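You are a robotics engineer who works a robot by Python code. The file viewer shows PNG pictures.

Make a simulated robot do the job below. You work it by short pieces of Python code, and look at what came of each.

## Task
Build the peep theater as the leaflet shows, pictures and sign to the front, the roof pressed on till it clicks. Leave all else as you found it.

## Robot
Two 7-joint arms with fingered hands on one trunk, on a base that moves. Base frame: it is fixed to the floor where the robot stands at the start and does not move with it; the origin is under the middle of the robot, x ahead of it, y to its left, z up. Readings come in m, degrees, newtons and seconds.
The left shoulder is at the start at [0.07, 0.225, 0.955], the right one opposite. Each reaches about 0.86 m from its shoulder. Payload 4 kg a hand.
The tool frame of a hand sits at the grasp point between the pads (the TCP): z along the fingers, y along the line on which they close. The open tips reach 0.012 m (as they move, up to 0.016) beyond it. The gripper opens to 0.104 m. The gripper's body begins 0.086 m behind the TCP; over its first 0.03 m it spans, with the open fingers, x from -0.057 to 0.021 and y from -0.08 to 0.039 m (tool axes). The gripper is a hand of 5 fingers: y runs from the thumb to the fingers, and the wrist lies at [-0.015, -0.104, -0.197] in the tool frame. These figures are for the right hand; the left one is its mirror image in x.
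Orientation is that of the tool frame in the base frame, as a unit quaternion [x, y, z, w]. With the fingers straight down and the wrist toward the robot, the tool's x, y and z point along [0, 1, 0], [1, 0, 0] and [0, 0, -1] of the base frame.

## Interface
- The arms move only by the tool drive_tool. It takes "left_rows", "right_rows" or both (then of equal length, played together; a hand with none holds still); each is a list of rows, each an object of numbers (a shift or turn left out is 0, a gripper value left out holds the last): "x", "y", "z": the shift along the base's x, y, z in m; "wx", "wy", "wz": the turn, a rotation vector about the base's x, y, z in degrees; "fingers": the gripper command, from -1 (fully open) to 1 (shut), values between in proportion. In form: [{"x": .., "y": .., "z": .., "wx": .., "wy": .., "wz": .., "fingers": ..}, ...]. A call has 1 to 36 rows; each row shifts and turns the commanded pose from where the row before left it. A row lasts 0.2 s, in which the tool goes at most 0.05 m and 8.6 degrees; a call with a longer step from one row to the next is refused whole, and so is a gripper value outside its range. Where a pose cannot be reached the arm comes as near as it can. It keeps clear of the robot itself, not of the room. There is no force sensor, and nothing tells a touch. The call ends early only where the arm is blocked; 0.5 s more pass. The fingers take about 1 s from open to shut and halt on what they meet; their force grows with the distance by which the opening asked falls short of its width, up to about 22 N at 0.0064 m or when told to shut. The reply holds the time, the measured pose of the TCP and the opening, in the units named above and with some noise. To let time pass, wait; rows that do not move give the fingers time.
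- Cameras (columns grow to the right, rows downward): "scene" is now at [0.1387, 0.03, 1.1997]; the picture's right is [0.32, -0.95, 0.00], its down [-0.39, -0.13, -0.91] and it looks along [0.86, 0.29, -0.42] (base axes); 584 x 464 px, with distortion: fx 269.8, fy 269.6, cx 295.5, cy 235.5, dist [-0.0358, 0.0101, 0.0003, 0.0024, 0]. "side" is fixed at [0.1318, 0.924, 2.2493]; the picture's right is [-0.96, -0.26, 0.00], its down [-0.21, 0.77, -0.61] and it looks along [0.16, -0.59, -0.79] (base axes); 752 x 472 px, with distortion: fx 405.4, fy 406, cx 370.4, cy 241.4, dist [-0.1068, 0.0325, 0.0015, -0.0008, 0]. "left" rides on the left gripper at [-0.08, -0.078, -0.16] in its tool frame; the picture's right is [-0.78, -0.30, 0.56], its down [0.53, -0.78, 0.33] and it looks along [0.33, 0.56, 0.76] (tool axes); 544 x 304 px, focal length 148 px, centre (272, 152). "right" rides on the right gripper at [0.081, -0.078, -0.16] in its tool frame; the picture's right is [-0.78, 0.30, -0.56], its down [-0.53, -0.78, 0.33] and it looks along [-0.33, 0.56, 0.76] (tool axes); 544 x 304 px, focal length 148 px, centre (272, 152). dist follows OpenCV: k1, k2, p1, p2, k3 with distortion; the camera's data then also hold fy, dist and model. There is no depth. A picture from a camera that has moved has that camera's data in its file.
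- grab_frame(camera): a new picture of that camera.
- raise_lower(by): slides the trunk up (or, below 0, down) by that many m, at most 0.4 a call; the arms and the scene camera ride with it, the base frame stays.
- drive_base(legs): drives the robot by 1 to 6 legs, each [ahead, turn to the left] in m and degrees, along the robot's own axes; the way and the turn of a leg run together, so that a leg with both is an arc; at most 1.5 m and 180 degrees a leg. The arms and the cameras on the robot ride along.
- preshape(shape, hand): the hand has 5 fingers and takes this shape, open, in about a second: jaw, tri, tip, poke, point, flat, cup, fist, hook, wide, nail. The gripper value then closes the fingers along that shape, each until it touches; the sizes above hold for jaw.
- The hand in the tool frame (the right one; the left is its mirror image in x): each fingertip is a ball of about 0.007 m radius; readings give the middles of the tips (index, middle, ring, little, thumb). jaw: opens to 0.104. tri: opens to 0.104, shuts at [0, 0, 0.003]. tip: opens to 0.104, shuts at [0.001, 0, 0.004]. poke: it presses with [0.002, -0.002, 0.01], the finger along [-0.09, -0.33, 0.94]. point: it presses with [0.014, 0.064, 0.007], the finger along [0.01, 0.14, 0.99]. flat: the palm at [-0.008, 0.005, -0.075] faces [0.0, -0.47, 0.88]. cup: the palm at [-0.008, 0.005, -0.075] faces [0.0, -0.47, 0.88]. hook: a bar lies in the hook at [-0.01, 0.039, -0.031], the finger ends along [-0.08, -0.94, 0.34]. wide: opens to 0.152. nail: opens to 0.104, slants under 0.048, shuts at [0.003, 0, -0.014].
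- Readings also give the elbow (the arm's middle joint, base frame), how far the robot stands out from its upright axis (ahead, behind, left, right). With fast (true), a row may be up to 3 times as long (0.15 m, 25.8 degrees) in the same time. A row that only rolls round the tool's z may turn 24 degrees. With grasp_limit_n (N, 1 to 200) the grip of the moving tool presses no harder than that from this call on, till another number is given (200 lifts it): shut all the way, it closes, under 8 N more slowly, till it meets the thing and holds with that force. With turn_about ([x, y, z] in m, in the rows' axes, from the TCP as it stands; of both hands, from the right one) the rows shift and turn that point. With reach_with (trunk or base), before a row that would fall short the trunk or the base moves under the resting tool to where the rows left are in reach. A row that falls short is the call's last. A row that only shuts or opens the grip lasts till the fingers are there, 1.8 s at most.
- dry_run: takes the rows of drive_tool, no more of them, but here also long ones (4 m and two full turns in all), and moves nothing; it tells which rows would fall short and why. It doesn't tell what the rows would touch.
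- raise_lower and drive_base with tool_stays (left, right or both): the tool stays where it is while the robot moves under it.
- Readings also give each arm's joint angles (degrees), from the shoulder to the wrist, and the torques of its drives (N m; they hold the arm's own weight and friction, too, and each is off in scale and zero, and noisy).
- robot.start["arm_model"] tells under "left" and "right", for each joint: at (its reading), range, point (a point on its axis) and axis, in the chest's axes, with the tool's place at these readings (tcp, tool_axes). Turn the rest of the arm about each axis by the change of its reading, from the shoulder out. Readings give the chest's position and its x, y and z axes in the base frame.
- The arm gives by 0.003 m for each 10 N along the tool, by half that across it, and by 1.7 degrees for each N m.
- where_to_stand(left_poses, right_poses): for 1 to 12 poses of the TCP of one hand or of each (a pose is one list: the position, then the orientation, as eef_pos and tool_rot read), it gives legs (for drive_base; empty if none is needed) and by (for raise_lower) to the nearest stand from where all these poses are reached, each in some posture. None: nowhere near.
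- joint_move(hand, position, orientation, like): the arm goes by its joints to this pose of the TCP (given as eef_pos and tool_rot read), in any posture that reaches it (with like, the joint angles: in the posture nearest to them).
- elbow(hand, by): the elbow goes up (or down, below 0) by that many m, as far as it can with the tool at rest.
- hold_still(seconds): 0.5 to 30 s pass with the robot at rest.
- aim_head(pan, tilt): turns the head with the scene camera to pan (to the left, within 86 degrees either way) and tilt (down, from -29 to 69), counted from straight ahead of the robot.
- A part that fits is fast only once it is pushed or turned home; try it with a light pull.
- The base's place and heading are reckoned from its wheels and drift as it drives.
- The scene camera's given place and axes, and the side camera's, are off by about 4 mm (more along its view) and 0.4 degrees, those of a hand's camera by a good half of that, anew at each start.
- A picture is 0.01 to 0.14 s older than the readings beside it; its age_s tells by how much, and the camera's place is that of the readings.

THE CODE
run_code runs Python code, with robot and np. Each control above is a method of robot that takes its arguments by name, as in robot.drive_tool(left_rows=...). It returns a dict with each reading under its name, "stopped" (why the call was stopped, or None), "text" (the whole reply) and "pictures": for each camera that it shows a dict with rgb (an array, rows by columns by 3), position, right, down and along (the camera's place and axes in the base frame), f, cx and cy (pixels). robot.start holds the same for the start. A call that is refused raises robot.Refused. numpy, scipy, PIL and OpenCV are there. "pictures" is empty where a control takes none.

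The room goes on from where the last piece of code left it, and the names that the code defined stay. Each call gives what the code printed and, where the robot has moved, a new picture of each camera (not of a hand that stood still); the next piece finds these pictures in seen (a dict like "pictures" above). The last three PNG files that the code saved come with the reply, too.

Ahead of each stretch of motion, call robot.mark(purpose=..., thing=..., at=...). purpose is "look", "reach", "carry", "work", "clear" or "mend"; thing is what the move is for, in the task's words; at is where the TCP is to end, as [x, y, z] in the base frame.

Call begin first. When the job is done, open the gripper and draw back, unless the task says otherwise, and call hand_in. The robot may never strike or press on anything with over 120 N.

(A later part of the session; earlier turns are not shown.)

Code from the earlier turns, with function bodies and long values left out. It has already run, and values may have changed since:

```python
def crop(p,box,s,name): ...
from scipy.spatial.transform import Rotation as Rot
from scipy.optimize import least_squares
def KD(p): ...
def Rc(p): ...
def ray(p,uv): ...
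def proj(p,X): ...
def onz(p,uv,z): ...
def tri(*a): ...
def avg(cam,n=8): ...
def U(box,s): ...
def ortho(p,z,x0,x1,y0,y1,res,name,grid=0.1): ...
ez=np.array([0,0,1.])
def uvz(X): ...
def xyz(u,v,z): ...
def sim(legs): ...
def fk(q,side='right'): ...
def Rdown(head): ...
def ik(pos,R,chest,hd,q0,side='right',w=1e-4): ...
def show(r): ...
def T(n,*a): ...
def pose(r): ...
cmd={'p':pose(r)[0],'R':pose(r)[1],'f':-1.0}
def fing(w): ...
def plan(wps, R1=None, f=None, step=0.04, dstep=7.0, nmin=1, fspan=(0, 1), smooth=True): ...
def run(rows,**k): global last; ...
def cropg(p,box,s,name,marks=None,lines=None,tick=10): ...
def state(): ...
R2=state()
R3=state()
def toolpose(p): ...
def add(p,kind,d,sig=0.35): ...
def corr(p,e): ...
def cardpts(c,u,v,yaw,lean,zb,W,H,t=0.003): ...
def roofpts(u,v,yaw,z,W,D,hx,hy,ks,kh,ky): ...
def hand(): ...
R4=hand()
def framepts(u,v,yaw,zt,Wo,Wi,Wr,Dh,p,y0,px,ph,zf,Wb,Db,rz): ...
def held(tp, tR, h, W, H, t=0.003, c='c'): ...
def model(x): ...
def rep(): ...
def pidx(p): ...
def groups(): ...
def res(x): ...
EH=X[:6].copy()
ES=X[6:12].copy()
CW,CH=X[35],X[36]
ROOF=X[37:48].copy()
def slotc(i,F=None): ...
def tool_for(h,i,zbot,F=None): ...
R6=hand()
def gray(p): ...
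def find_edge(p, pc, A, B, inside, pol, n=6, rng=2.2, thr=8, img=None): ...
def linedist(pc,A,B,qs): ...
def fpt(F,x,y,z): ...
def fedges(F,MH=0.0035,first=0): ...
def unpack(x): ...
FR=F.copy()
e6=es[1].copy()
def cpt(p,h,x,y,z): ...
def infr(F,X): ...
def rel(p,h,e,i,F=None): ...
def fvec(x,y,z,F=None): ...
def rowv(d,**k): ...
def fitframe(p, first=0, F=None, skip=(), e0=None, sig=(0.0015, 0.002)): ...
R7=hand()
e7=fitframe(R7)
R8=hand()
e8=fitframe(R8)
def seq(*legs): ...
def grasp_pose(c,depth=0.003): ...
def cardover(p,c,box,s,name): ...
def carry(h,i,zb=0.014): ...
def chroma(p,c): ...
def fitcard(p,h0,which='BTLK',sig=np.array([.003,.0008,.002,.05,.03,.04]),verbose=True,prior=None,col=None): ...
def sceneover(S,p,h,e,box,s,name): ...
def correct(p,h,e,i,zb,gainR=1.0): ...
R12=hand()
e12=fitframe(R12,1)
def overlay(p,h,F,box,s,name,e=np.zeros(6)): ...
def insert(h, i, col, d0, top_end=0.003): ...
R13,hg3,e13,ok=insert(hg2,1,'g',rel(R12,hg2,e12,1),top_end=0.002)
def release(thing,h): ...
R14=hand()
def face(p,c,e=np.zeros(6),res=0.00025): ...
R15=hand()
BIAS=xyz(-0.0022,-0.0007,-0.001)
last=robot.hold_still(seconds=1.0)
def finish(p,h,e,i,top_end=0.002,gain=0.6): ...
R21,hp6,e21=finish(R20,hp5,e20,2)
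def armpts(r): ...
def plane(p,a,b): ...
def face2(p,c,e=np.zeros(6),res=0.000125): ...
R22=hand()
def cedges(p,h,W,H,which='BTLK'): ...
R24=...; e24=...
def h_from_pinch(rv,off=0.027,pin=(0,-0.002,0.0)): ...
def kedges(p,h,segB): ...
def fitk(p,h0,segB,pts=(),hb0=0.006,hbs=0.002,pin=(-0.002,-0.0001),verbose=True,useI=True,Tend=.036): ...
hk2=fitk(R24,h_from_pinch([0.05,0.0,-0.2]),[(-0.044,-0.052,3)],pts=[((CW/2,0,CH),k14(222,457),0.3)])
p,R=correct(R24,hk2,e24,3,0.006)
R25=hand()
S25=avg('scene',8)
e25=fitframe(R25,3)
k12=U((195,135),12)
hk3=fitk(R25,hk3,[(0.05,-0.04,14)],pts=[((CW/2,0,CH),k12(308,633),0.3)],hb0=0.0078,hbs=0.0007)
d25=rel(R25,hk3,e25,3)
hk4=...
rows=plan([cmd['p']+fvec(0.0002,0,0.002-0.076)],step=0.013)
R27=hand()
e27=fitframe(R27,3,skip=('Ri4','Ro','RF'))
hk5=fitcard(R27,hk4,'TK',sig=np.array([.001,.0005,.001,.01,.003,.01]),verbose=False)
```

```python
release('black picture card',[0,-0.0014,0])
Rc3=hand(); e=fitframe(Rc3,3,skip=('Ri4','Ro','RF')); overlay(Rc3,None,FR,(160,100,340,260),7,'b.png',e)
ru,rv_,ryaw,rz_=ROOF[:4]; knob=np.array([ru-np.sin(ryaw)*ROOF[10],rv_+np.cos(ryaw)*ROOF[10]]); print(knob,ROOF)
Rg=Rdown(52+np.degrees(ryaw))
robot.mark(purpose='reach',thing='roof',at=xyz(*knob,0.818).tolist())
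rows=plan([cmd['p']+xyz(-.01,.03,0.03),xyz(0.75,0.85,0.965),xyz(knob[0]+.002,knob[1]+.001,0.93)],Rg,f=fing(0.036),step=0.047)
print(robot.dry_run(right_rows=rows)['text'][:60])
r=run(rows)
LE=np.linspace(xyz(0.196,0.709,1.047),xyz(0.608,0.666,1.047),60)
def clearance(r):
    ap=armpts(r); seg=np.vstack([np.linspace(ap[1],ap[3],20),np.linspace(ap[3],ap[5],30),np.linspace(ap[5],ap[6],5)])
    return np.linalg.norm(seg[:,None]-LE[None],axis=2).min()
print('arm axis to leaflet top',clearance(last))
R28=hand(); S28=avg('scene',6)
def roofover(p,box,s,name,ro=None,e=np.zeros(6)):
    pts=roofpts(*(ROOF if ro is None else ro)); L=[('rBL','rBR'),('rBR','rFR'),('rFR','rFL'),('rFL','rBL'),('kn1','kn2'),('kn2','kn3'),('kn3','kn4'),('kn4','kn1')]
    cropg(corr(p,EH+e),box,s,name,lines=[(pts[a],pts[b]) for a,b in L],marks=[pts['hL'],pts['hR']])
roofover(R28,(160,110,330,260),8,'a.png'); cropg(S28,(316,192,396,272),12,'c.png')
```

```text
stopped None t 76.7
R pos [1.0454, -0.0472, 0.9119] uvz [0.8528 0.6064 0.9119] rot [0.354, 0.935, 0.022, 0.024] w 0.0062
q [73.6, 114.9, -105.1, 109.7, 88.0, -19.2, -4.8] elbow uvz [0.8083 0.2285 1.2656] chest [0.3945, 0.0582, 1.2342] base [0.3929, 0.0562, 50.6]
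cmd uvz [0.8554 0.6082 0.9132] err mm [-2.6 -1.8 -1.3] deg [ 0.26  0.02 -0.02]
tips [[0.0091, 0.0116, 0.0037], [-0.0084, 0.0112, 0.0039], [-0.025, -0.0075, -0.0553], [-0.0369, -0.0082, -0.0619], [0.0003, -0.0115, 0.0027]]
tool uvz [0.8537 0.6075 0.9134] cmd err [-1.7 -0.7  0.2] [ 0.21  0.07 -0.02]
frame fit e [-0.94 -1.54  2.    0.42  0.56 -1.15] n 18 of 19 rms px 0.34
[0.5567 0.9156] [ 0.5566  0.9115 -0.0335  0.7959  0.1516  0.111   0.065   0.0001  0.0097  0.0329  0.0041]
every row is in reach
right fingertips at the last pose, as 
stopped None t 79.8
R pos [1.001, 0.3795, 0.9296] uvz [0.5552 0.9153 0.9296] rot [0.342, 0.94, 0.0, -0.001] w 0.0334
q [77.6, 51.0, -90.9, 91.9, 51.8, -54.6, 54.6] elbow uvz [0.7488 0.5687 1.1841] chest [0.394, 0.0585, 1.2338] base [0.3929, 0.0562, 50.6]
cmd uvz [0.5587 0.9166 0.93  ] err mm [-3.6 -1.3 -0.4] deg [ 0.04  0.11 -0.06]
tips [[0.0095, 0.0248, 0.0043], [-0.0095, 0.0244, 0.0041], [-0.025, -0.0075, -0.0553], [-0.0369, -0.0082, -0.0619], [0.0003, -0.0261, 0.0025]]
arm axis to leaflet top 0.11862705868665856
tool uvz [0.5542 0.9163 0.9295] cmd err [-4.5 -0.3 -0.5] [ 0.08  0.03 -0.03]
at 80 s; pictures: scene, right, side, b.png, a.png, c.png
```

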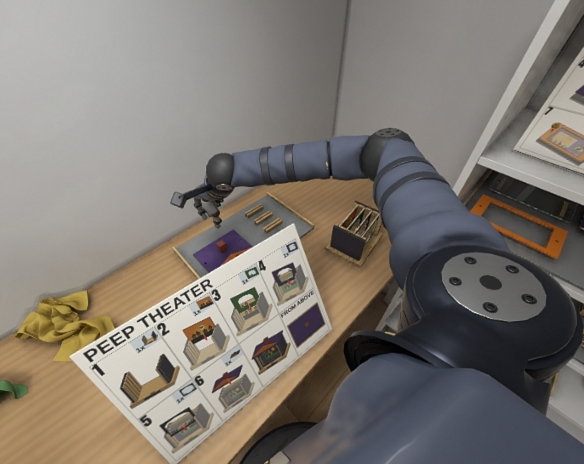

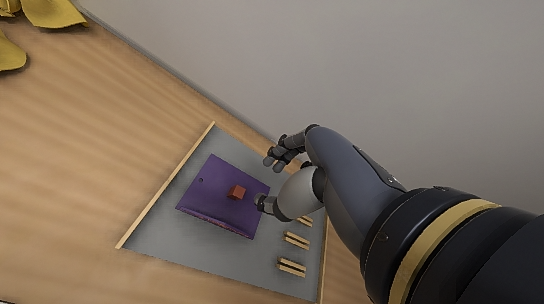

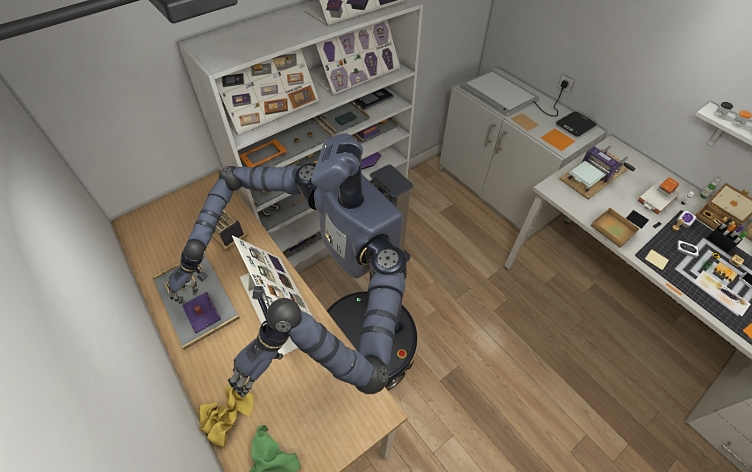

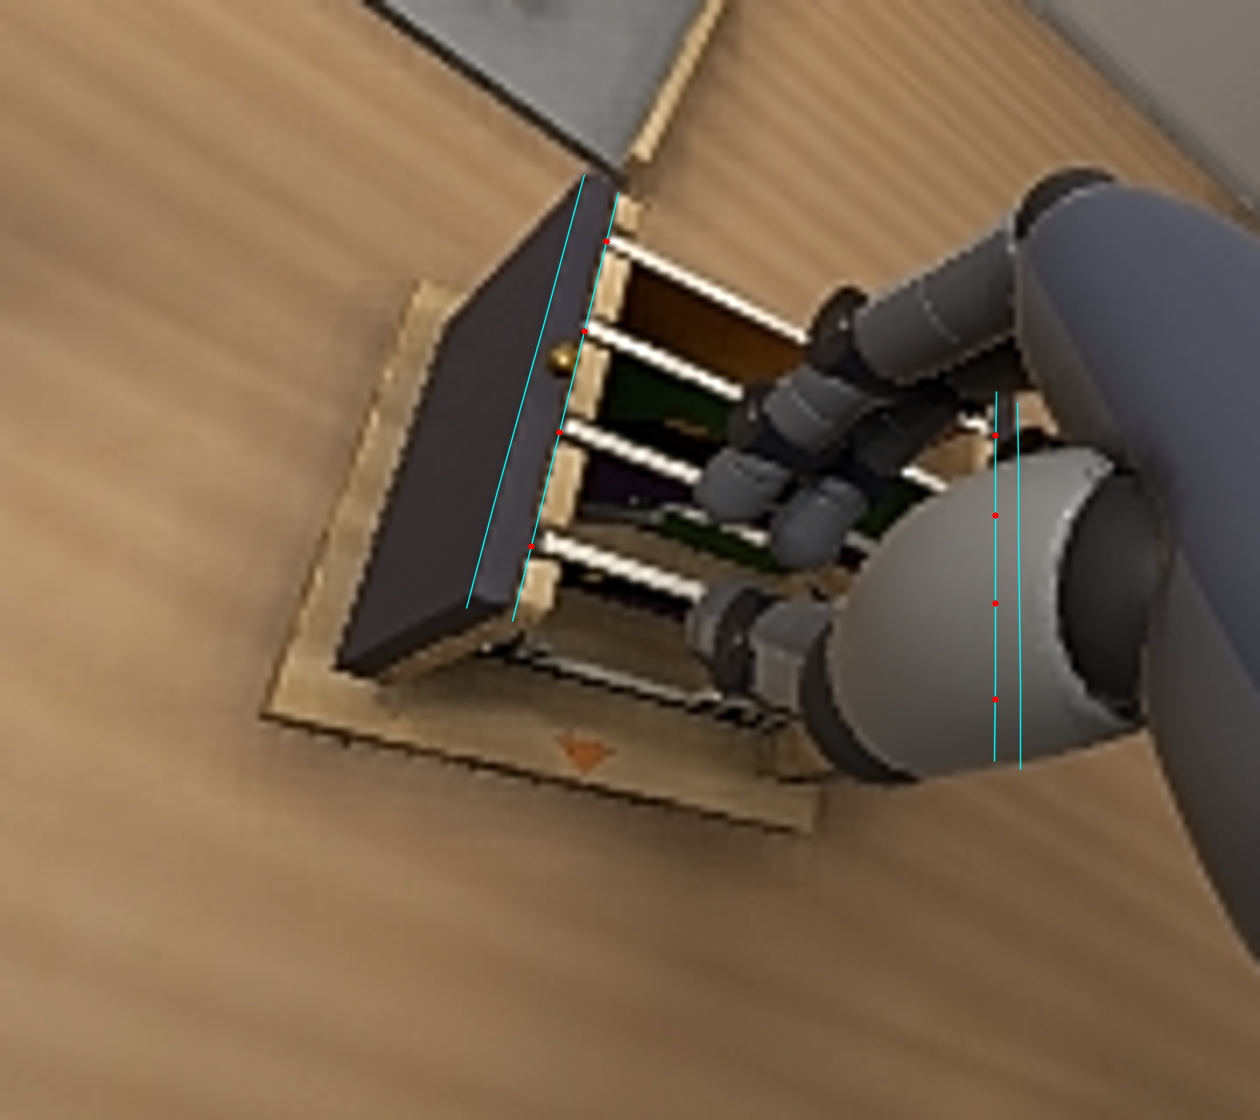

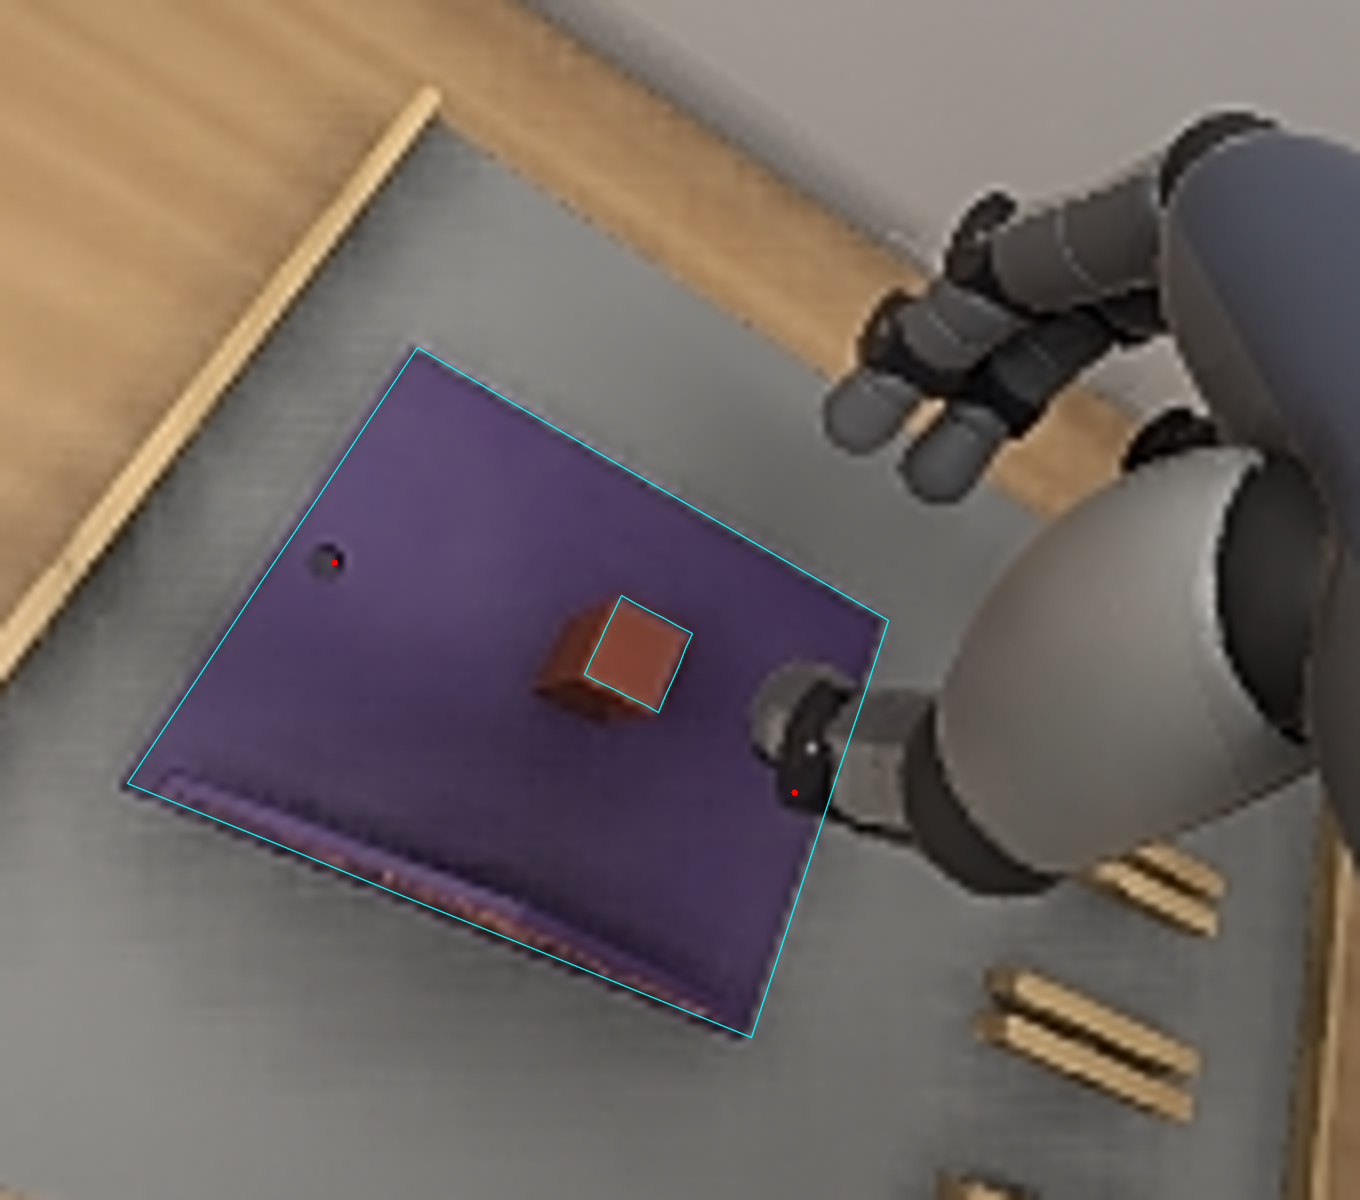

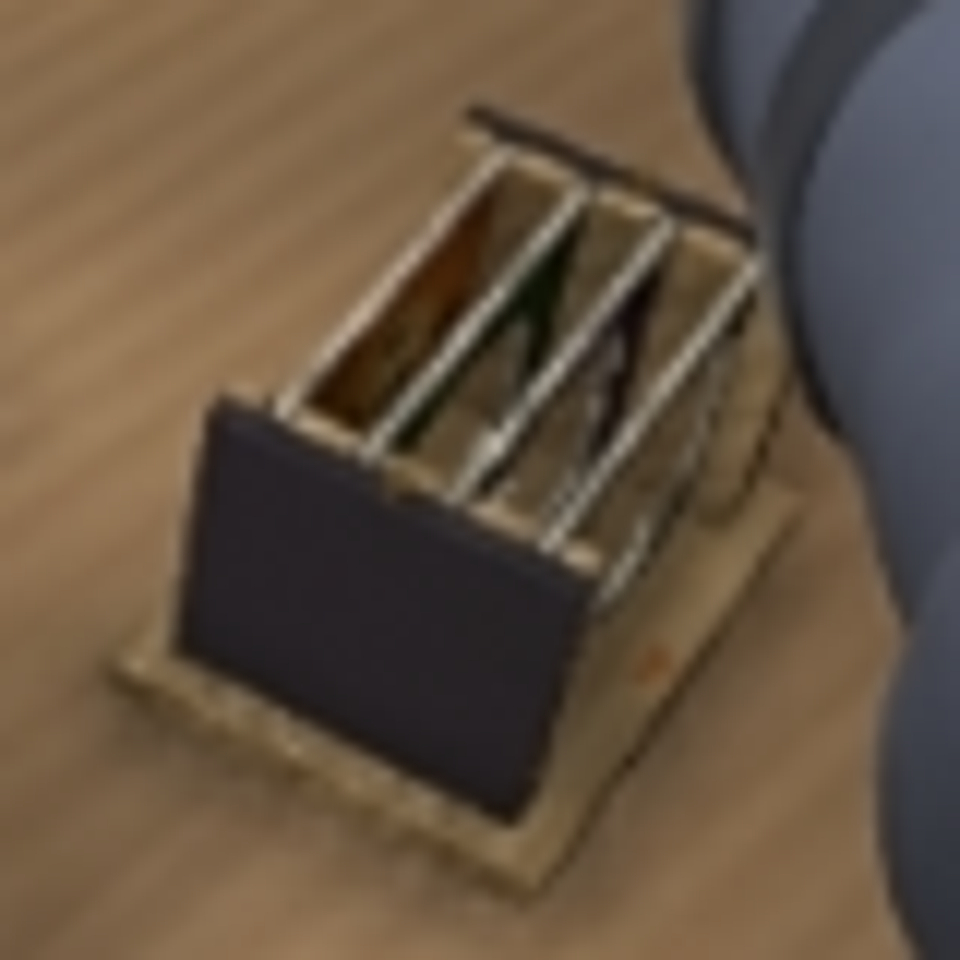

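```python
ch=np.array(last['chest position']); q=np.array(last['right_joint angles'])
for z in np.linspace(0.93,0.815,7):
    q,e_,pts_=ik(xyz(knob[0],knob[1],z),Rg,ch,50.8,q,w=1e-3)
seg=np.vstack([np.linspace(pts_[3],pts_[5],30)]); print(q.round(0),uvz(pts_[3]),'clearance of axis',np.linalg.norm(seg[:,None]-LE[None],axis=2).min())
def purp(p):
    if 'pu' not in p:
        a=p['rgb'].astype(float); p['pu']=(a[...,2]-a[...,1])*3
    return p['pu']
def red(p):
    if 're' not in p:
        a=p['rgb'].astype(float); p['re']=(a[...,0]-a[...,2])*1.5
    return p['re']
# roof frame: x right, y back, z up, origin at the middle of the top face; SH = W D thick hx ks kh ky
def redges(O,M,SH,cam,sel=None):
    W,D,th,hx,ks,kh,ky=SH; f=lambda x,y,z:O+M@np.array([x,y,z]); c=M.T@(cam-O); E=[]; mid=f(0,0,0)
    zl=-th if c[0]<-W/2 else 0; zr=-th if c[0]>W/2 else 0; zf=-th if c[1]<-D/2 else 0
    E.append(('back',f(-W/2+.006,D/2,0),f(-0.02,D/2,0),mid,1,7,'p'))
    E.append(('back2',f(0.03,D/2,0),f(W/2-.006,D/2,0),mid,1,5,'p'))
    E.append(('left',f(-W/2,-D/2+.012,zl),f(-W/2,D/2-.006,zl),mid,1,10,'p'))
    E.append(('right',f(W/2,-D/2+.015,zr),f(W/2,D/2-.006,zr),mid,1,8,'p'))
    E.append(('front',f(-W/2+.004,-D/2,zf),f(W/2-.004,-D/2,zf),mid,-1,14,'g'))
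    kc=f(0,ky,kh)
    E.append(('kb',f(-ks*.6,ky+ks,kh),f(ks*.6,ky+ks,kh),kc,1,3,'r'))
    E.append(('kf',f(-ks*.6,ky-ks,kh),f(ks*.6,ky-ks,kh),kc,1,3,'g'))
    E.append(('kl',f(-ks,ky-ks*.6,kh),f(-ks,ky+ks*.6,kh),kc,1,3,'g' if c[0]<-ks else 'r'))
    E.append(('kr',f(ks,ky-ks*.6,kh),f(ks,ky+ks*.6,kh),kc,1,3,'g' if c[0]>ks else 'r'))
    return [x for x in E if sel is None or x[0] in sel]
IM={'p':purp,'g':gray,'r':red}
def hole_center(p,q,rad):
    g=purp(p); x0,y0=int(round(q[0])),int(round(q[1])); R_=int(np.ceil(rad))+2
    sub=g[y0-R_:y0+R_+1,x0-R_:x0+R_+1]; Y,X_=np.mgrid[y0-R_:y0+R_+1,x0-R_:x0+R_+1]
    bg=np.median(np.r_[sub[0],sub[-1],sub[:,0],sub[:,-1]]); w=np.clip((bg-sub)/bg-0.2,0,0.5)
    return np.array([(w*X_).sum(),(w*Y).sum()])/w.sum()
def rframe(u,v,yaw,z): return xyz(u,v,z),np.stack([xyz(np.cos(yaw),np.sin(yaw),0),xyz(-np.sin(yaw),np.cos(yaw),0),ez],1)
views=[R2,R3,R4,R14,R15,R22,R28]
x=np.r_[ROOF[:4],0.1516,0.111,0.003,0.0655,0.0097,0.033,0.004,0.0,np.zeros(6*len(views))]
for it in range(3):
    O,M_=rframe(*x[:4]); SH=x[4:11]; es=x[12:].reshape(-1,6); MM=[];HO=[]
    for p,e in zip(views,es):
        pc=corr(p,EH+e); MM.append([find_edge(p,pc,A,B,I,pol,n,img=IM[c](p),thr=5) if (nm not in('back2','right') or p is not R28) and not(nm=='front' and p in () ) else [] for nm,A,B,I,pol,n,c in redges(O,M_,SH,pc['position'])])
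        HO.append([hole_center(p,proj(pc,O+M_@[sx*SH[3],x[11],0])[0],3.0) for sx in ((-1,) if p is R28 else (-1,1))])
    def rs(x):
        O,M_=rframe(*x[:4]); SH=x[4:11]; es=x[12:].reshape(-1,6); o=[]
        for p,e,m,ho in zip(views,es,MM,HO):
            pc=corr(p,EH+e)
            for ed,qs in zip(redges(O,M_,SH,pc['position']),m):
                if qs: o+=list(linedist(pc,ed[1],ed[2],qs)/0.25)
            for sx,q in zip((-1,1),ho): o+=list((proj(pc,O+M_@[sx*SH[3],x[11],0])[0]-q)/0.2)
        return np.r_[o,(es/np.array([.0007]*3+[.0015]*3)).ravel(),(x[6]-0.003)/0.001]
    s=least_squares(rs,x,x_scale=0.01,loss='soft_l1',max_nfev=15); x=s.x
print(x[:12],np.sqrt(np.diag(np.linalg.inv(s.jac.T@s.jac)))[:12],np.sqrt(np.mean(s.fun**2))); print(x[12:].reshape(-1,6)*1000)
RX=x.copy(); SH=x[4:11].copy(); e28=x[-6:].copy()
O,M_=rframe(*x[:4]); tp,tR=toolpose(corr(R28,e28)); print('knob top in tool',tR.T@(O+M_@[0,SH[6],SH[5]]-tp))
```

```text
[ 66.  46. -94.  81.  42. -43.  60.] [0.7271 0.5736 1.1347] clearance of axis 0.05358784187459107
[ 0.5569  0.9116 -0.0342  0.7947  0.1522  0.1126  0.004   0.0658  0.0098  0.0341  0.0041  0.0002] [0.0005 0.0006 0.0009 0.0013 0.0007 0.0005 0.0006 0.0003 0.0001 0.0003 0.0001 0.0002] 1.5568384464885008
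[[ 0.1891  0.1996 -0.0821  0.0694 -0.1806  0.2596]
 [-0.4822  0.19   -0.0718  0.574   0.4813  0.6073]
 [ 0.6421  0.2083  0.1846  0.4312 -2.6726  1.094 ]
 [-0.669   0.9036  0.1205  1.6367  0.5499  0.9972]
 [-0.6279 -0.4164 -0.3867  0.3175  0.5559 -0.0876]
 [ 0.1503 -2.0472 -0.1091 -0.0565  0.7697 -0.0115]
 [ 0.8959 -0.1152  0.3325  0.0209 -1.105   0.1034]]
knob top in tool [-0.002  -0.0011  0.101 ]
at 80 s; pictures: none, as the robot has not moved
```

```python
last=robot.elbow(hand='right',by=0.09); show(last); print(clearance(last))
r=run(plan([cmd['p']+xyz(0.002,-0.0003,-0.083)],step=0.025)); print('clearance',clearance(last))
R29=hand()
def fitroof(p,O0,M0,sel=None,holes=(-1,),sig=(0.003,0.05),verbose=True,e=np.zeros(6),extra=None):
    pc=corr(p,EH+e); x=np.zeros(6); sg_=np.r_[np.ones(3)*sig[0],np.ones(3)*sig[1]] if len(sig)==2 else np.array(sig)
    un=lambda x:(O0+M0@x[:3],M0@Rot.from_rotvec(x[3:]).as_matrix())
    for it in range(5):
        O,M_=un(x); eds=redges(O,M_,SH,pc['position'],sel)
        m=[find_edge(p,pc,A,B,I,pol,n,rng=3.0 if it<3 else 1.5,img=IM[c](p),thr=5) for nm,A,B,I,pol,n,c in eds]
        ho=[hole_center(p,proj(pc,O+M_@[sx*SH[3],0,0])[0],3.5) for sx in holes]
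        def rs(x):
            O,M_=un(x); o=[]
            for ed,qs in zip(redges(O,M_,SH,pc['position'],sel),m):
                if qs: o+=list(linedist(pc,ed[1],ed[2],qs)/0.25)
            for sx,q in zip(holes,ho): o+=list((proj(pc,O+M_@[sx*SH[3],0,0])[0]-q)/0.15)
            if extra: o+=list(extra(O,M_))
            return np.r_[o,x/sg_]
        s=least_squares(rs,x,x_scale=0.01,loss='soft_l1'); x=s.x
    O,M_=un(x)
    if verbose:
        for ed,qs in zip(redges(O,M_,SH,pc['position'],sel),m): print(ed[0],linedist(pc,ed[1],ed[2],qs).round(1) if qs else None)
        print('holes',[(proj(pc,O+M_@[sx*SH[3],0,0])[0]-q).round(2) for sx,q in zip(holes,ho)],'x',x,'sd',np.sqrt(np.diag(np.linalg.inv(s.jac.T@s.jac))))
    return O,M_
def rlines(O,M_):
    W,D,th,hx,ks,kh,ky=SH; f=lambda *a:O+M_@np.array(a)
    c=[f(-W/2,D/2,0),f(W/2,D/2,0),f(W/2,-D/2,0),f(-W/2,-D/2,0)]; k=[f(-ks,ky+ks,kh),f(ks,ky+ks,kh),f(ks,ky-ks,kh),f(-ks,ky-ks,kh)]
    return [(c[i],c[(i+1)%4]) for i in range(4)]+[(k[i],k[(i+1)%4]) for i in range(4)],[f(-hx,0,0),f(hx,0,0)]
O0,M0=rframe(*RX[:4])
O,M_=fitroof(R29,O0,M0,sel=('back','left','front','kb','kl','kf'),sig=(.002,.002,.001,.002,.002,.004))
print('knob top in tool',R29['tR'].T@(O+M_@[0,SH[6],SH[5]]-R29['tp']))
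L,mk=rlines(O,M_); cropg(corr(R29,EH),(140,100,330,290),7,'a.png',lines=L,marks=mk)
```

```text
stopped None t 81.3
R pos [1.0028, 0.3791, 0.9288] uvz [0.5568 0.9161 0.9288] rot [0.342, 0.94, 0.001, 0.0] w 0.0337
q [103.3, 44.7, -129.2, 91.9, 59.1, -38.3, 69.7] elbow uvz [0.7265 0.5882 1.2795] chest [0.3943, 0.0583, 1.2341] base [0.3929, 0.0562, 50.6]
0.1483606727859245
stopped None t 82.8
R pos [1.004, 0.3772, 0.8456] uvz [0.5589 0.9154 0.8456] rot [0.342, 0.94, 0.001, 0.0] w 0.0337
q [86.9, 44.0, -120.4, 84.8, 47.5, -36.0, 72.8] elbow uvz [0.7241 0.5967 1.2077] chest [0.3941, 0.0582, 1.2347] base [0.3929, 0.0562, 50.6]
cmd uvz [0.5607 0.9163 0.847 ] err mm [-1.8 -0.9 -1.4] deg [ 0.11 -0.04 -0.06]
tips [[0.0095, 0.0248, 0.0043], [-0.0095, 0.0244, 0.0041], [-0.025, -0.0075, -0.0553], [-0.0369, -0.0082, -0.0619], [0.0003, -0.0261, 0.0025]]
clearance 0.0902239319383036
tool uvz [0.5592 0.9165 0.8449] cmd err [-1.5  0.2 -2.1] [0.11 0.08 0.08]
back [-0.  -0.1 -0.1  0.   0.1  0.   0. ]
left [0.1 0.2 0.1 0.1 0.1 0.  0.  0.  0.1 0.1]
front [-0.   0.1  0.1 -0.  -0.2  0.1 -0.   0.1 -0.1  0.1 -0.2 -0.1  0.2  0. ]
kb [ 0.   0.  -0.1]
kf [0.1 0.  0. ]
kl [-0.  -0.2 -0.1]
holes [array([0.44, 0.53])] x [ 0.0003  0.001  -0.0008  0.0002 -0.0004  0.    ] sd [0.0001 0.0001 0.0003 0.0018 0.002  0.0015]
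knob top in tool [0.0018 0.0002 0.0168]
at 83 s; pictures: scene, right, side, a.png
```

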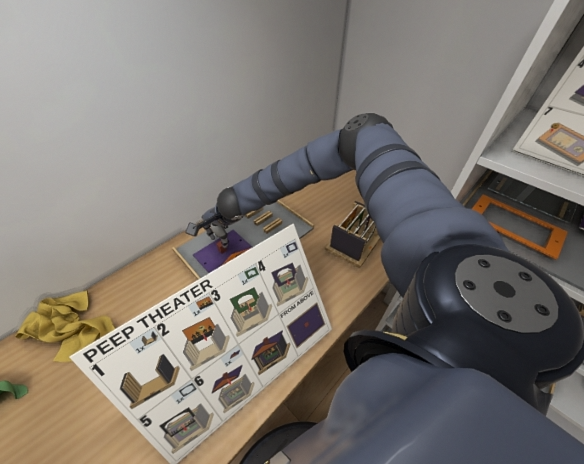

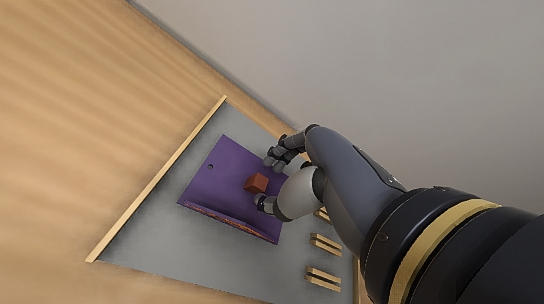

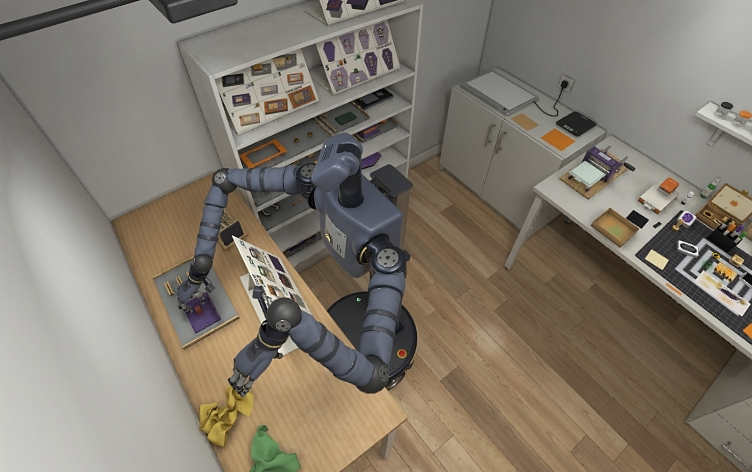

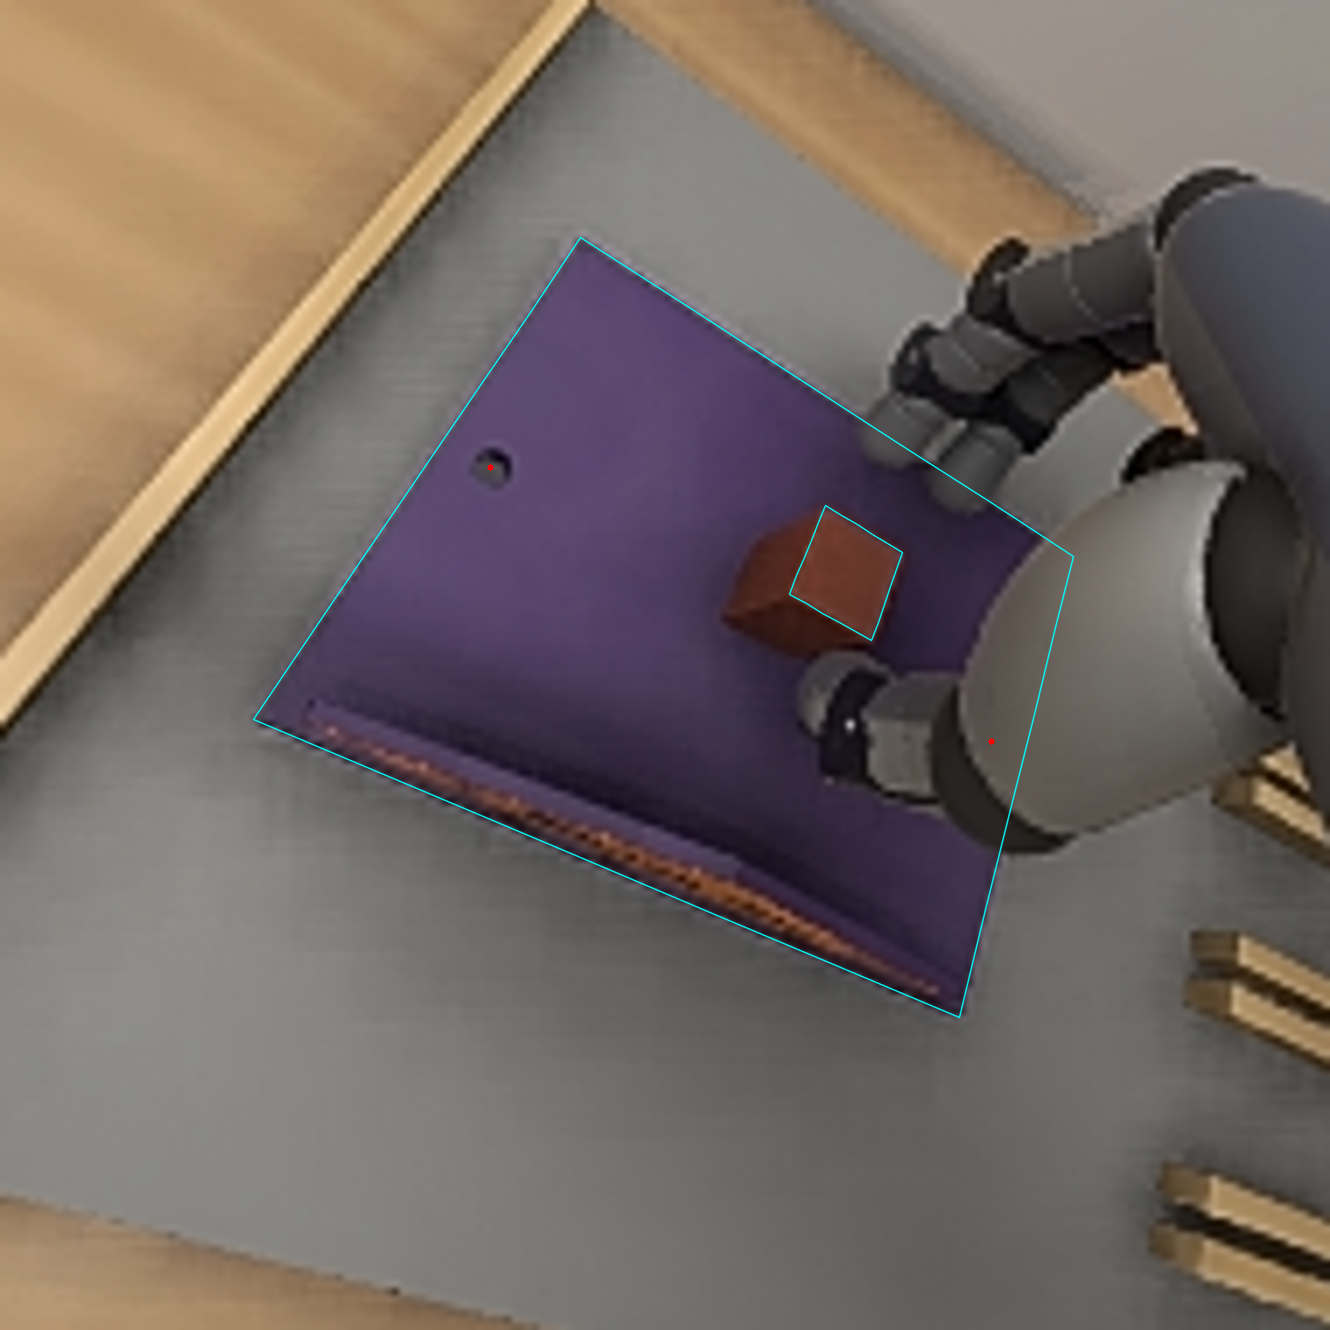

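```python
r=run(plan([cmd['p']+xyz(-0.0016,0.001,-0.027)],f=fing(0.03),nmin=3)+[dict(fingers=1.0)],grasp_limit_n=18); print('clearance',clearance(last))
R30=hand()
O,M_=fitroof(R30,O,M_,sel=('back','left','front'),sig=(.003,.003,.001,.005,.005,.03))
def intool(p,O,M_): return p['tR'].T@(O-p['tp']),p['tR'].T@M_
NOM=np.diag([-1.,1,-1])
def rprint(p,O,M_):
    o,m=intool(p,O,M_); print('knob top in tool',o+m@[0,SH[6],SH[5]],'roof turn in hand deg (roof axes)',np.degrees(Rot.from_matrix(NOM.T@m).as_rotvec()).round(2)); return o,m
ro,rm=rprint(R30,O,M_)
L,mk=rlines(O,M_); cropg(corr(R30,EH),(140,100,330,290),7,'a.png',lines=L,marks=mk)
```

```text
stopped None t 85.1
R pos [1.0029, 0.3781, 0.8188] uvz [0.5575 0.9154 0.8188] rot [0.342, 0.94, 0.001, -0.001] w 0.0141
q [82.9, 42.3, -119.4, 81.3, 44.6, -34.3, 74.5] elbow uvz [0.7176 0.601  1.1949] chest [0.394, 0.0582, 1.2347] base [0.3929, 0.0562, 50.6]
cmd uvz [0.5591 0.9173 0.82  ] err mm [-1.6 -1.9 -1.2] deg [ 0.15  0.07 -0.06]
tips [[0.0082, 0.0143, 0.0044], [-0.0099, 0.0133, 0.0037], [-0.025, -0.0073, -0.0603], [-0.0366, -0.0086, -0.0667], [-0.0002, -0.0163, 0.0033]]
clearance 0.07634799637153192
tool uvz [0.5578 0.9175 0.8191] cmd err [-1.4  0.2 -0.9] [ 0.1  -0.03  0.03]
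back [-0.1  0.   0.1  0.  -0.1  0.  -0.1]
left [-0.   0.1  0.1  0.1  0.1  0.1 -0.  -0.   0.1  0.1]
front [-0.   0.1  0.2 -0.  -0.  -0.1 -0.   0.1 -0.1 -0.   0.1 -0.1  0.1 -0. ]
holes [array([0.26, 0.33])] x [ 0.0013 -0.0007  0.0009  0.001  -0.     -0.0207] sd [0.0001 0.0001 0.0005 0.005  0.0047 0.0015]
knob top in tool [-0.0011 -0.0015 -0.0098] roof turn in hand deg (roof axes) [-0.03 -0.07 -1.25]
at 85 s; pictures: scene, right, side, a.png
```

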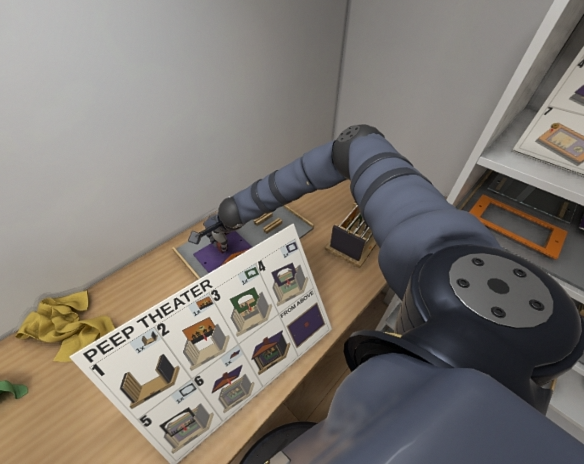

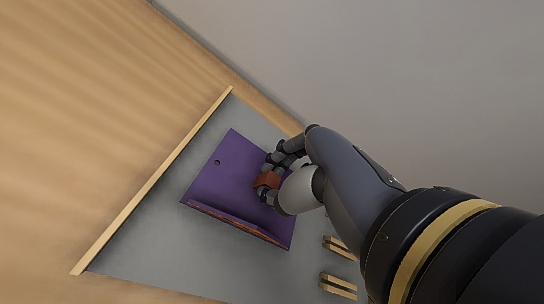

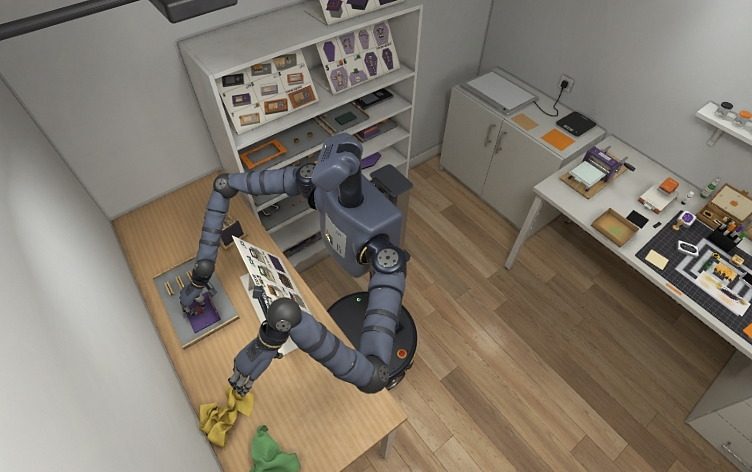

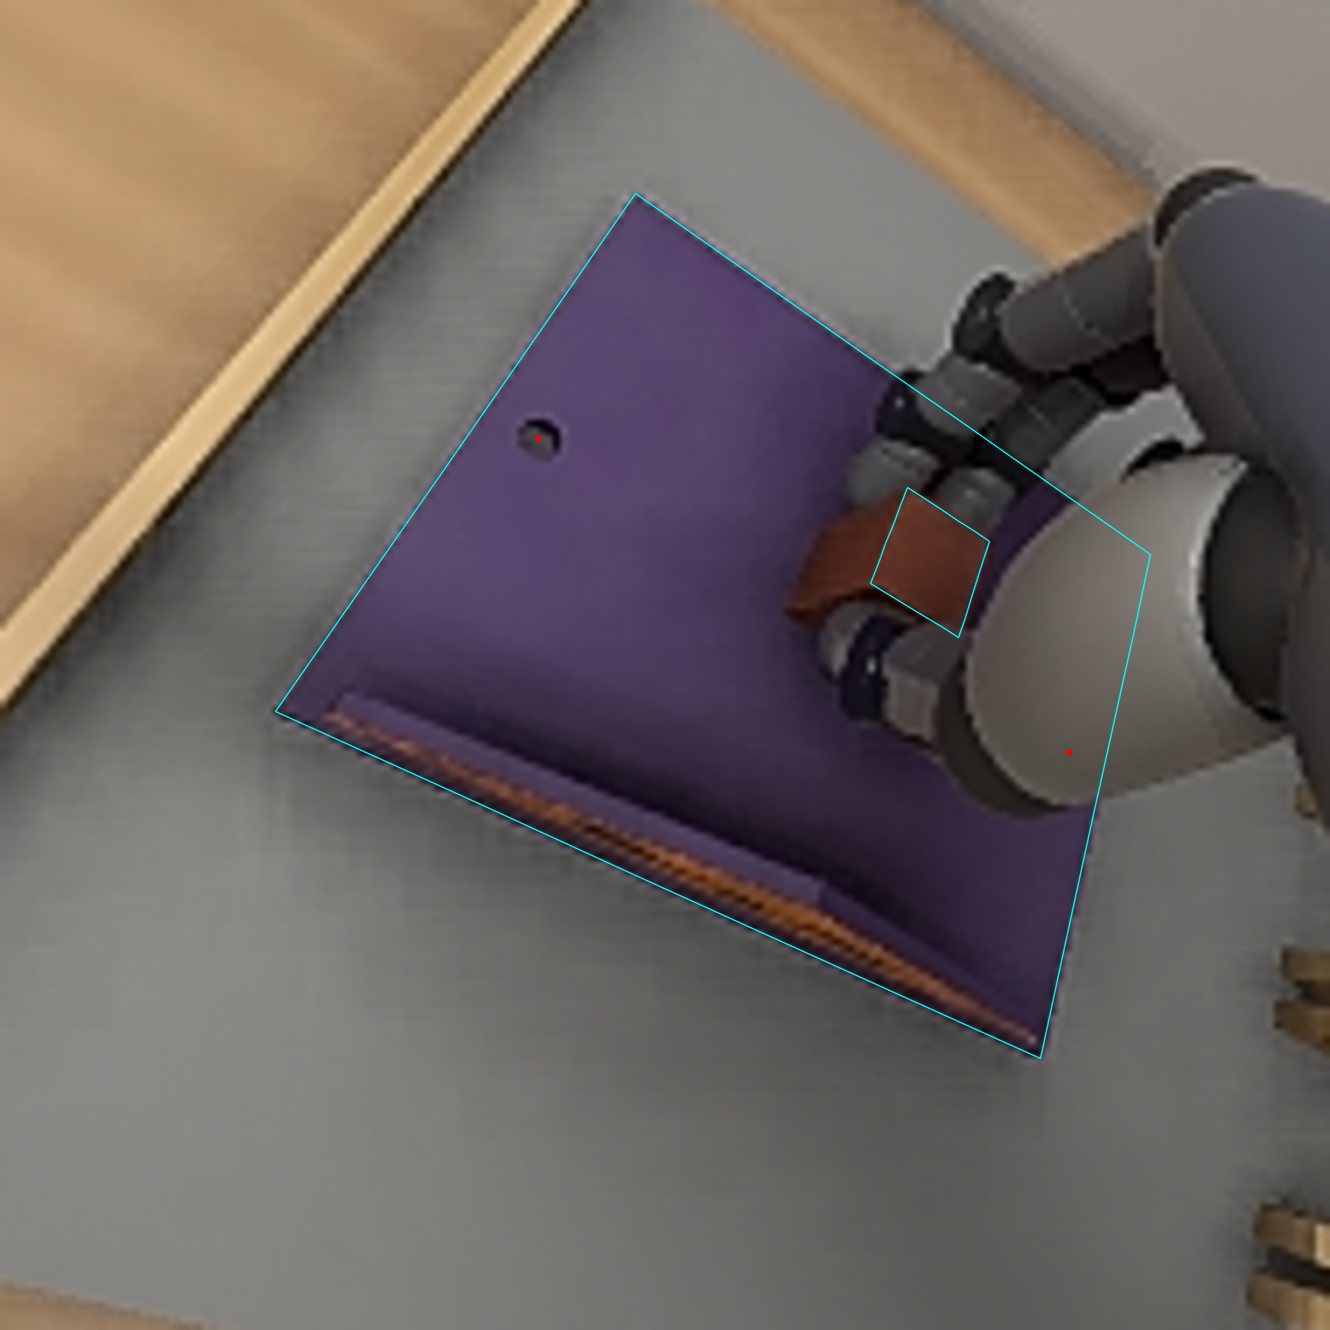

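```python
oL=[(R6,e6,U((152,150),11)(435,512)),(R8,e8,U((110,130),6)(597,316)),(R13,e13,U((130,110),6)(540,305)),(R21,e21,U((130,100),6)(588,283)),(R27,e27,U((160,90),7)(624,384)),(R7,e7,U((142,140),8)(408,444)),(R12,e12,U((172,140),10)(290,413))]
oR=[(R6,e6,U((152,150),11)(1237,853)),(R8,e8,U((110,130),6)(1173,592)),(R7,e7,U((142,140),8)(1026,709)),(R12,e12,U((172,140),10)(959,766))]
for o in (oL,oR):
    X_,er=tri(*[(corr(p,EH+e),q) for p,e,q in o]); print((infr(FR,X_)-[0,0,FR[3]])*1000,er)
def roof_goal(ro,rm,gap):
    O,M_=rframe(FR[0],FR[1],FR[2],FR[3]+SH[2]+gap); R=M_@rm.T; return O-R@ro,R
gp,gR=roof_goal(ro,rm,0.025); print(uvz(gp))
rows=seq(lambda:plan([cmd['p']+[0,0,0.02]],step=0.014),lambda:plan([cmd['p']+[0,0,0.085],xyz(0.76,0.86,0.955),gp-BIAS+[0,0.0,0.012]+xyz(-.005,.015,0),gp-BIAS],gR,step=0.04))
print(len(rows),robot.dry_run(right_rows=rows)['text'][:60])
q=np.array(last['right_joint angles']); p_=cmd['p'].copy(); R_=cmd['R'].copy(); ch=np.array(last['chest position'])
for row in rows:
    p_=p_+[row[a] for a in 'xyz']; R_=Rot.from_rotvec(np.radians([row[a] for a in('wx','wy','wz')])).as_matrix()@R_
    q,e_,pts_=ik(p_,R_,ch,50.8,q,w=1e-3); seg=np.array([uvz(a) for a in np.linspace(pts_[3],pts_[5],30)])
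    ds=np.hypot(np.maximum(0.955-seg[:,0],0),np.maximum(seg[:,1]-0.476,0)).min()
    print(uvz(p_).round(3),q.round(0),uvz(pts_[3]).round(2),'shelf',ds.round(3))
```

```text
[-65.8678  -0.2981   4.702 ] [0.0003, 0.0005, 0.0003, 0.0, 0.0008, 0.0001, 0.0001]
[63.902  -0.5303  4.7734] [0.0002, 0.0002, 0.0002, 0.0001]
[0.8727 0.6524 0.9401]
19 every row is in reach
right fingertips at the last pose, as 
[0.559 0.917 0.83 ] [  84.   43. -120.   82.   46.  -35.   73.] [0.72 0.6  1.2 ] shelf 0.267
[0.559 0.917 0.84 ] [  86.   43. -120.   83.   47.  -36.   72.] [0.72 0.6  1.21] shelf 0.265
[0.559 0.917 0.858] [  88.   44. -120.   85.   50.  -37.   70.] [0.73 0.6  1.22] shelf 0.259
[0.559 0.917 0.88 ] [  91.   46. -120.   87.   52.  -38.   68.] [0.73 0.59 1.23] shelf 0.253
[0.563 0.916 0.907] [  94.   47. -120.   90.   56.  -39.   64.] [0.74 0.58 1.24] shelf 0.243
[0.584 0.91  0.926] [  97.   51. -121.   91.   60.  -39.   59.] [0.75 0.57 1.25] shelf 0.223
[0.615 0.901 0.933] [  99.   56. -121.   92.   63.  -38.   52.] [0.77 0.55 1.26] shelf 0.201
[0.648 0.892 0.938] [ 100.   60. -122.   92.   68.  -36.   44.] [0.78 0.53 1.26] shelf 0.18
[0.683 0.882 0.944] [ 101.   64. -123.   90.   74.  -34.   34.] [0.79 0.5  1.26] shelf 0.163
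[0.719 0.871 0.949] [ 102.   68. -122.   89.   81.  -34.   23.] [0.8  0.48 1.25] shelf 0.151
[0.753 0.856 0.953] [ 102.   73. -121.   87.   87.  -35.   12.] [0.81 0.46 1.25] shelf 0.141
[0.778 0.827 0.955] [ 103.   79. -121.   89.   90.  -36.    5.] [0.82 0.43 1.24] shelf 0.132
[0.797 0.796 0.954] [ 104.   85. -120.   92.   91.  -37.   -1.] [0.83 0.39 1.24] shelf 0.126
[0.814 0.765 0.954] [ 105.   91. -119.   94.   93.  -39.   -7.] [0.83 0.36 1.23] shelf 0.12
[0.831 0.736 0.954] [ 105.   96. -119.   95.   95.  -41.  -13.] [0.83 0.33 1.22] shelf 0.111
[0.846 0.71  0.953] [ 106.  100. -118.   95.   97.  -43.  -19.] [0.83 0.31 1.21] shelf 0.1
[0.859 0.687 0.953] [ 106.  104. -117.   96.   99.  -45.  -24.] [0.82 0.29 1.21] shelf 0.088
[0.869 0.667 0.95 ] [ 107.  107. -117.   95.  101.  -46.  -28.] [0.82 0.27 1.2 ] shelf 0.077
[0.875 0.653 0.941] [ 107.  109. -117.   95.  102.  -46.  -32.] [0.82 0.26 1.2 ] shelf 0.069
at 85 s; pictures: scene, side
```

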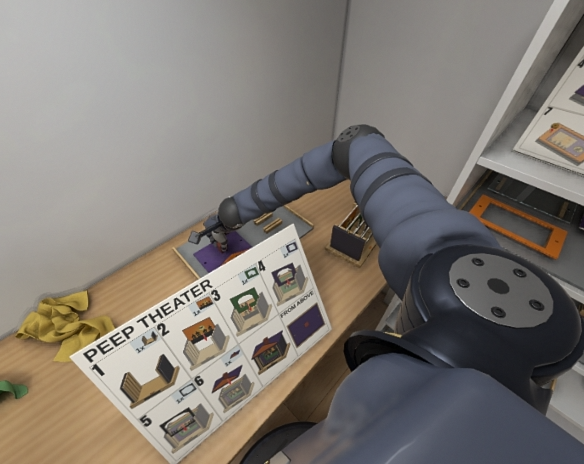

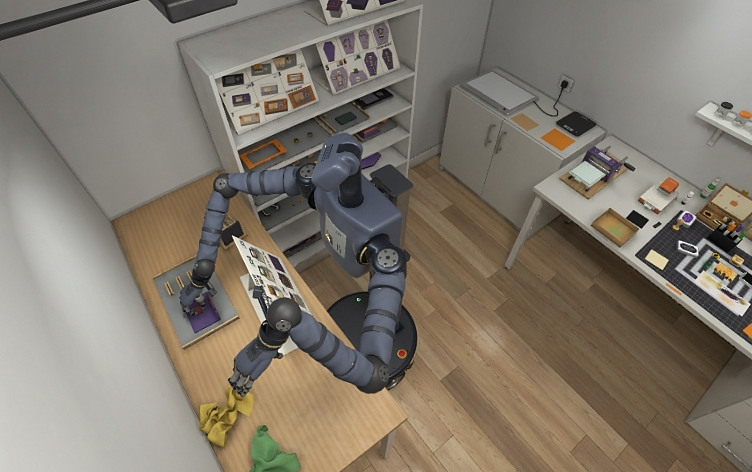

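```python
robot.mark(purpose='carry',thing='roof',at=roof_goal(ro,rm,0)[0].tolist())
r=run(rows); print('wrist',uvz(armpts(last)[5]))
R31=hand(); S31=avg('scene',8)
O,M_=R31['tp']+R31['tR']@ro,R31['tR']@rm
L,mk=rlines(O,M_); pts=framepts(*FR); FL=[(pts[a],pts[b]) for a,b in [('bBL','bFL'),('bFL','bFR'),('LFf','LFo'),('LFf','LBf')]]
cropg(corr(R31,EH),(140,100,330,290),7,'a.png',lines=L+FL,marks=mk); cropg(corr(S31,ES),(316,172,406,272),11,'b.png',lines=L+FL,marks=mk)
```

```text
stopped None t 89.9
R pos [1.09, -0.0202, 0.9407] uvz [0.8714 0.6552 0.9407] rot [0.251, 0.968, -0.002, 0.0] w 0.0112
q [105.7, 109.0, -116.2, 96.0, 101.2, -45.8, -29.9] elbow uvz [0.8179 0.2608 1.198 ] chest [0.3931, 0.0588, 1.2313] base [0.3929, 0.0562, 50.6]
cmd uvz [0.8749 0.6531 0.9411] err mm [-3.6  2.1 -0.4] deg [-0.28  0.01 -0.2 ]
tips [[0.0089, 0.0114, 0.0043], [-0.0101, 0.0145, 0.0037], [-0.0249, -0.0034, -0.0645], [-0.0368, -0.0049, -0.0704], [0.0001, -0.0126, 0.0033]]
wrist [0.9013 0.5546 1.1387]
tool uvz [0.8725 0.6546 0.9404] cmd err [-2.4  1.5 -0.7] [-0.25 -0.1  -0.26]
at 90 s; pictures: scene, right, side, a.png, b.png
```

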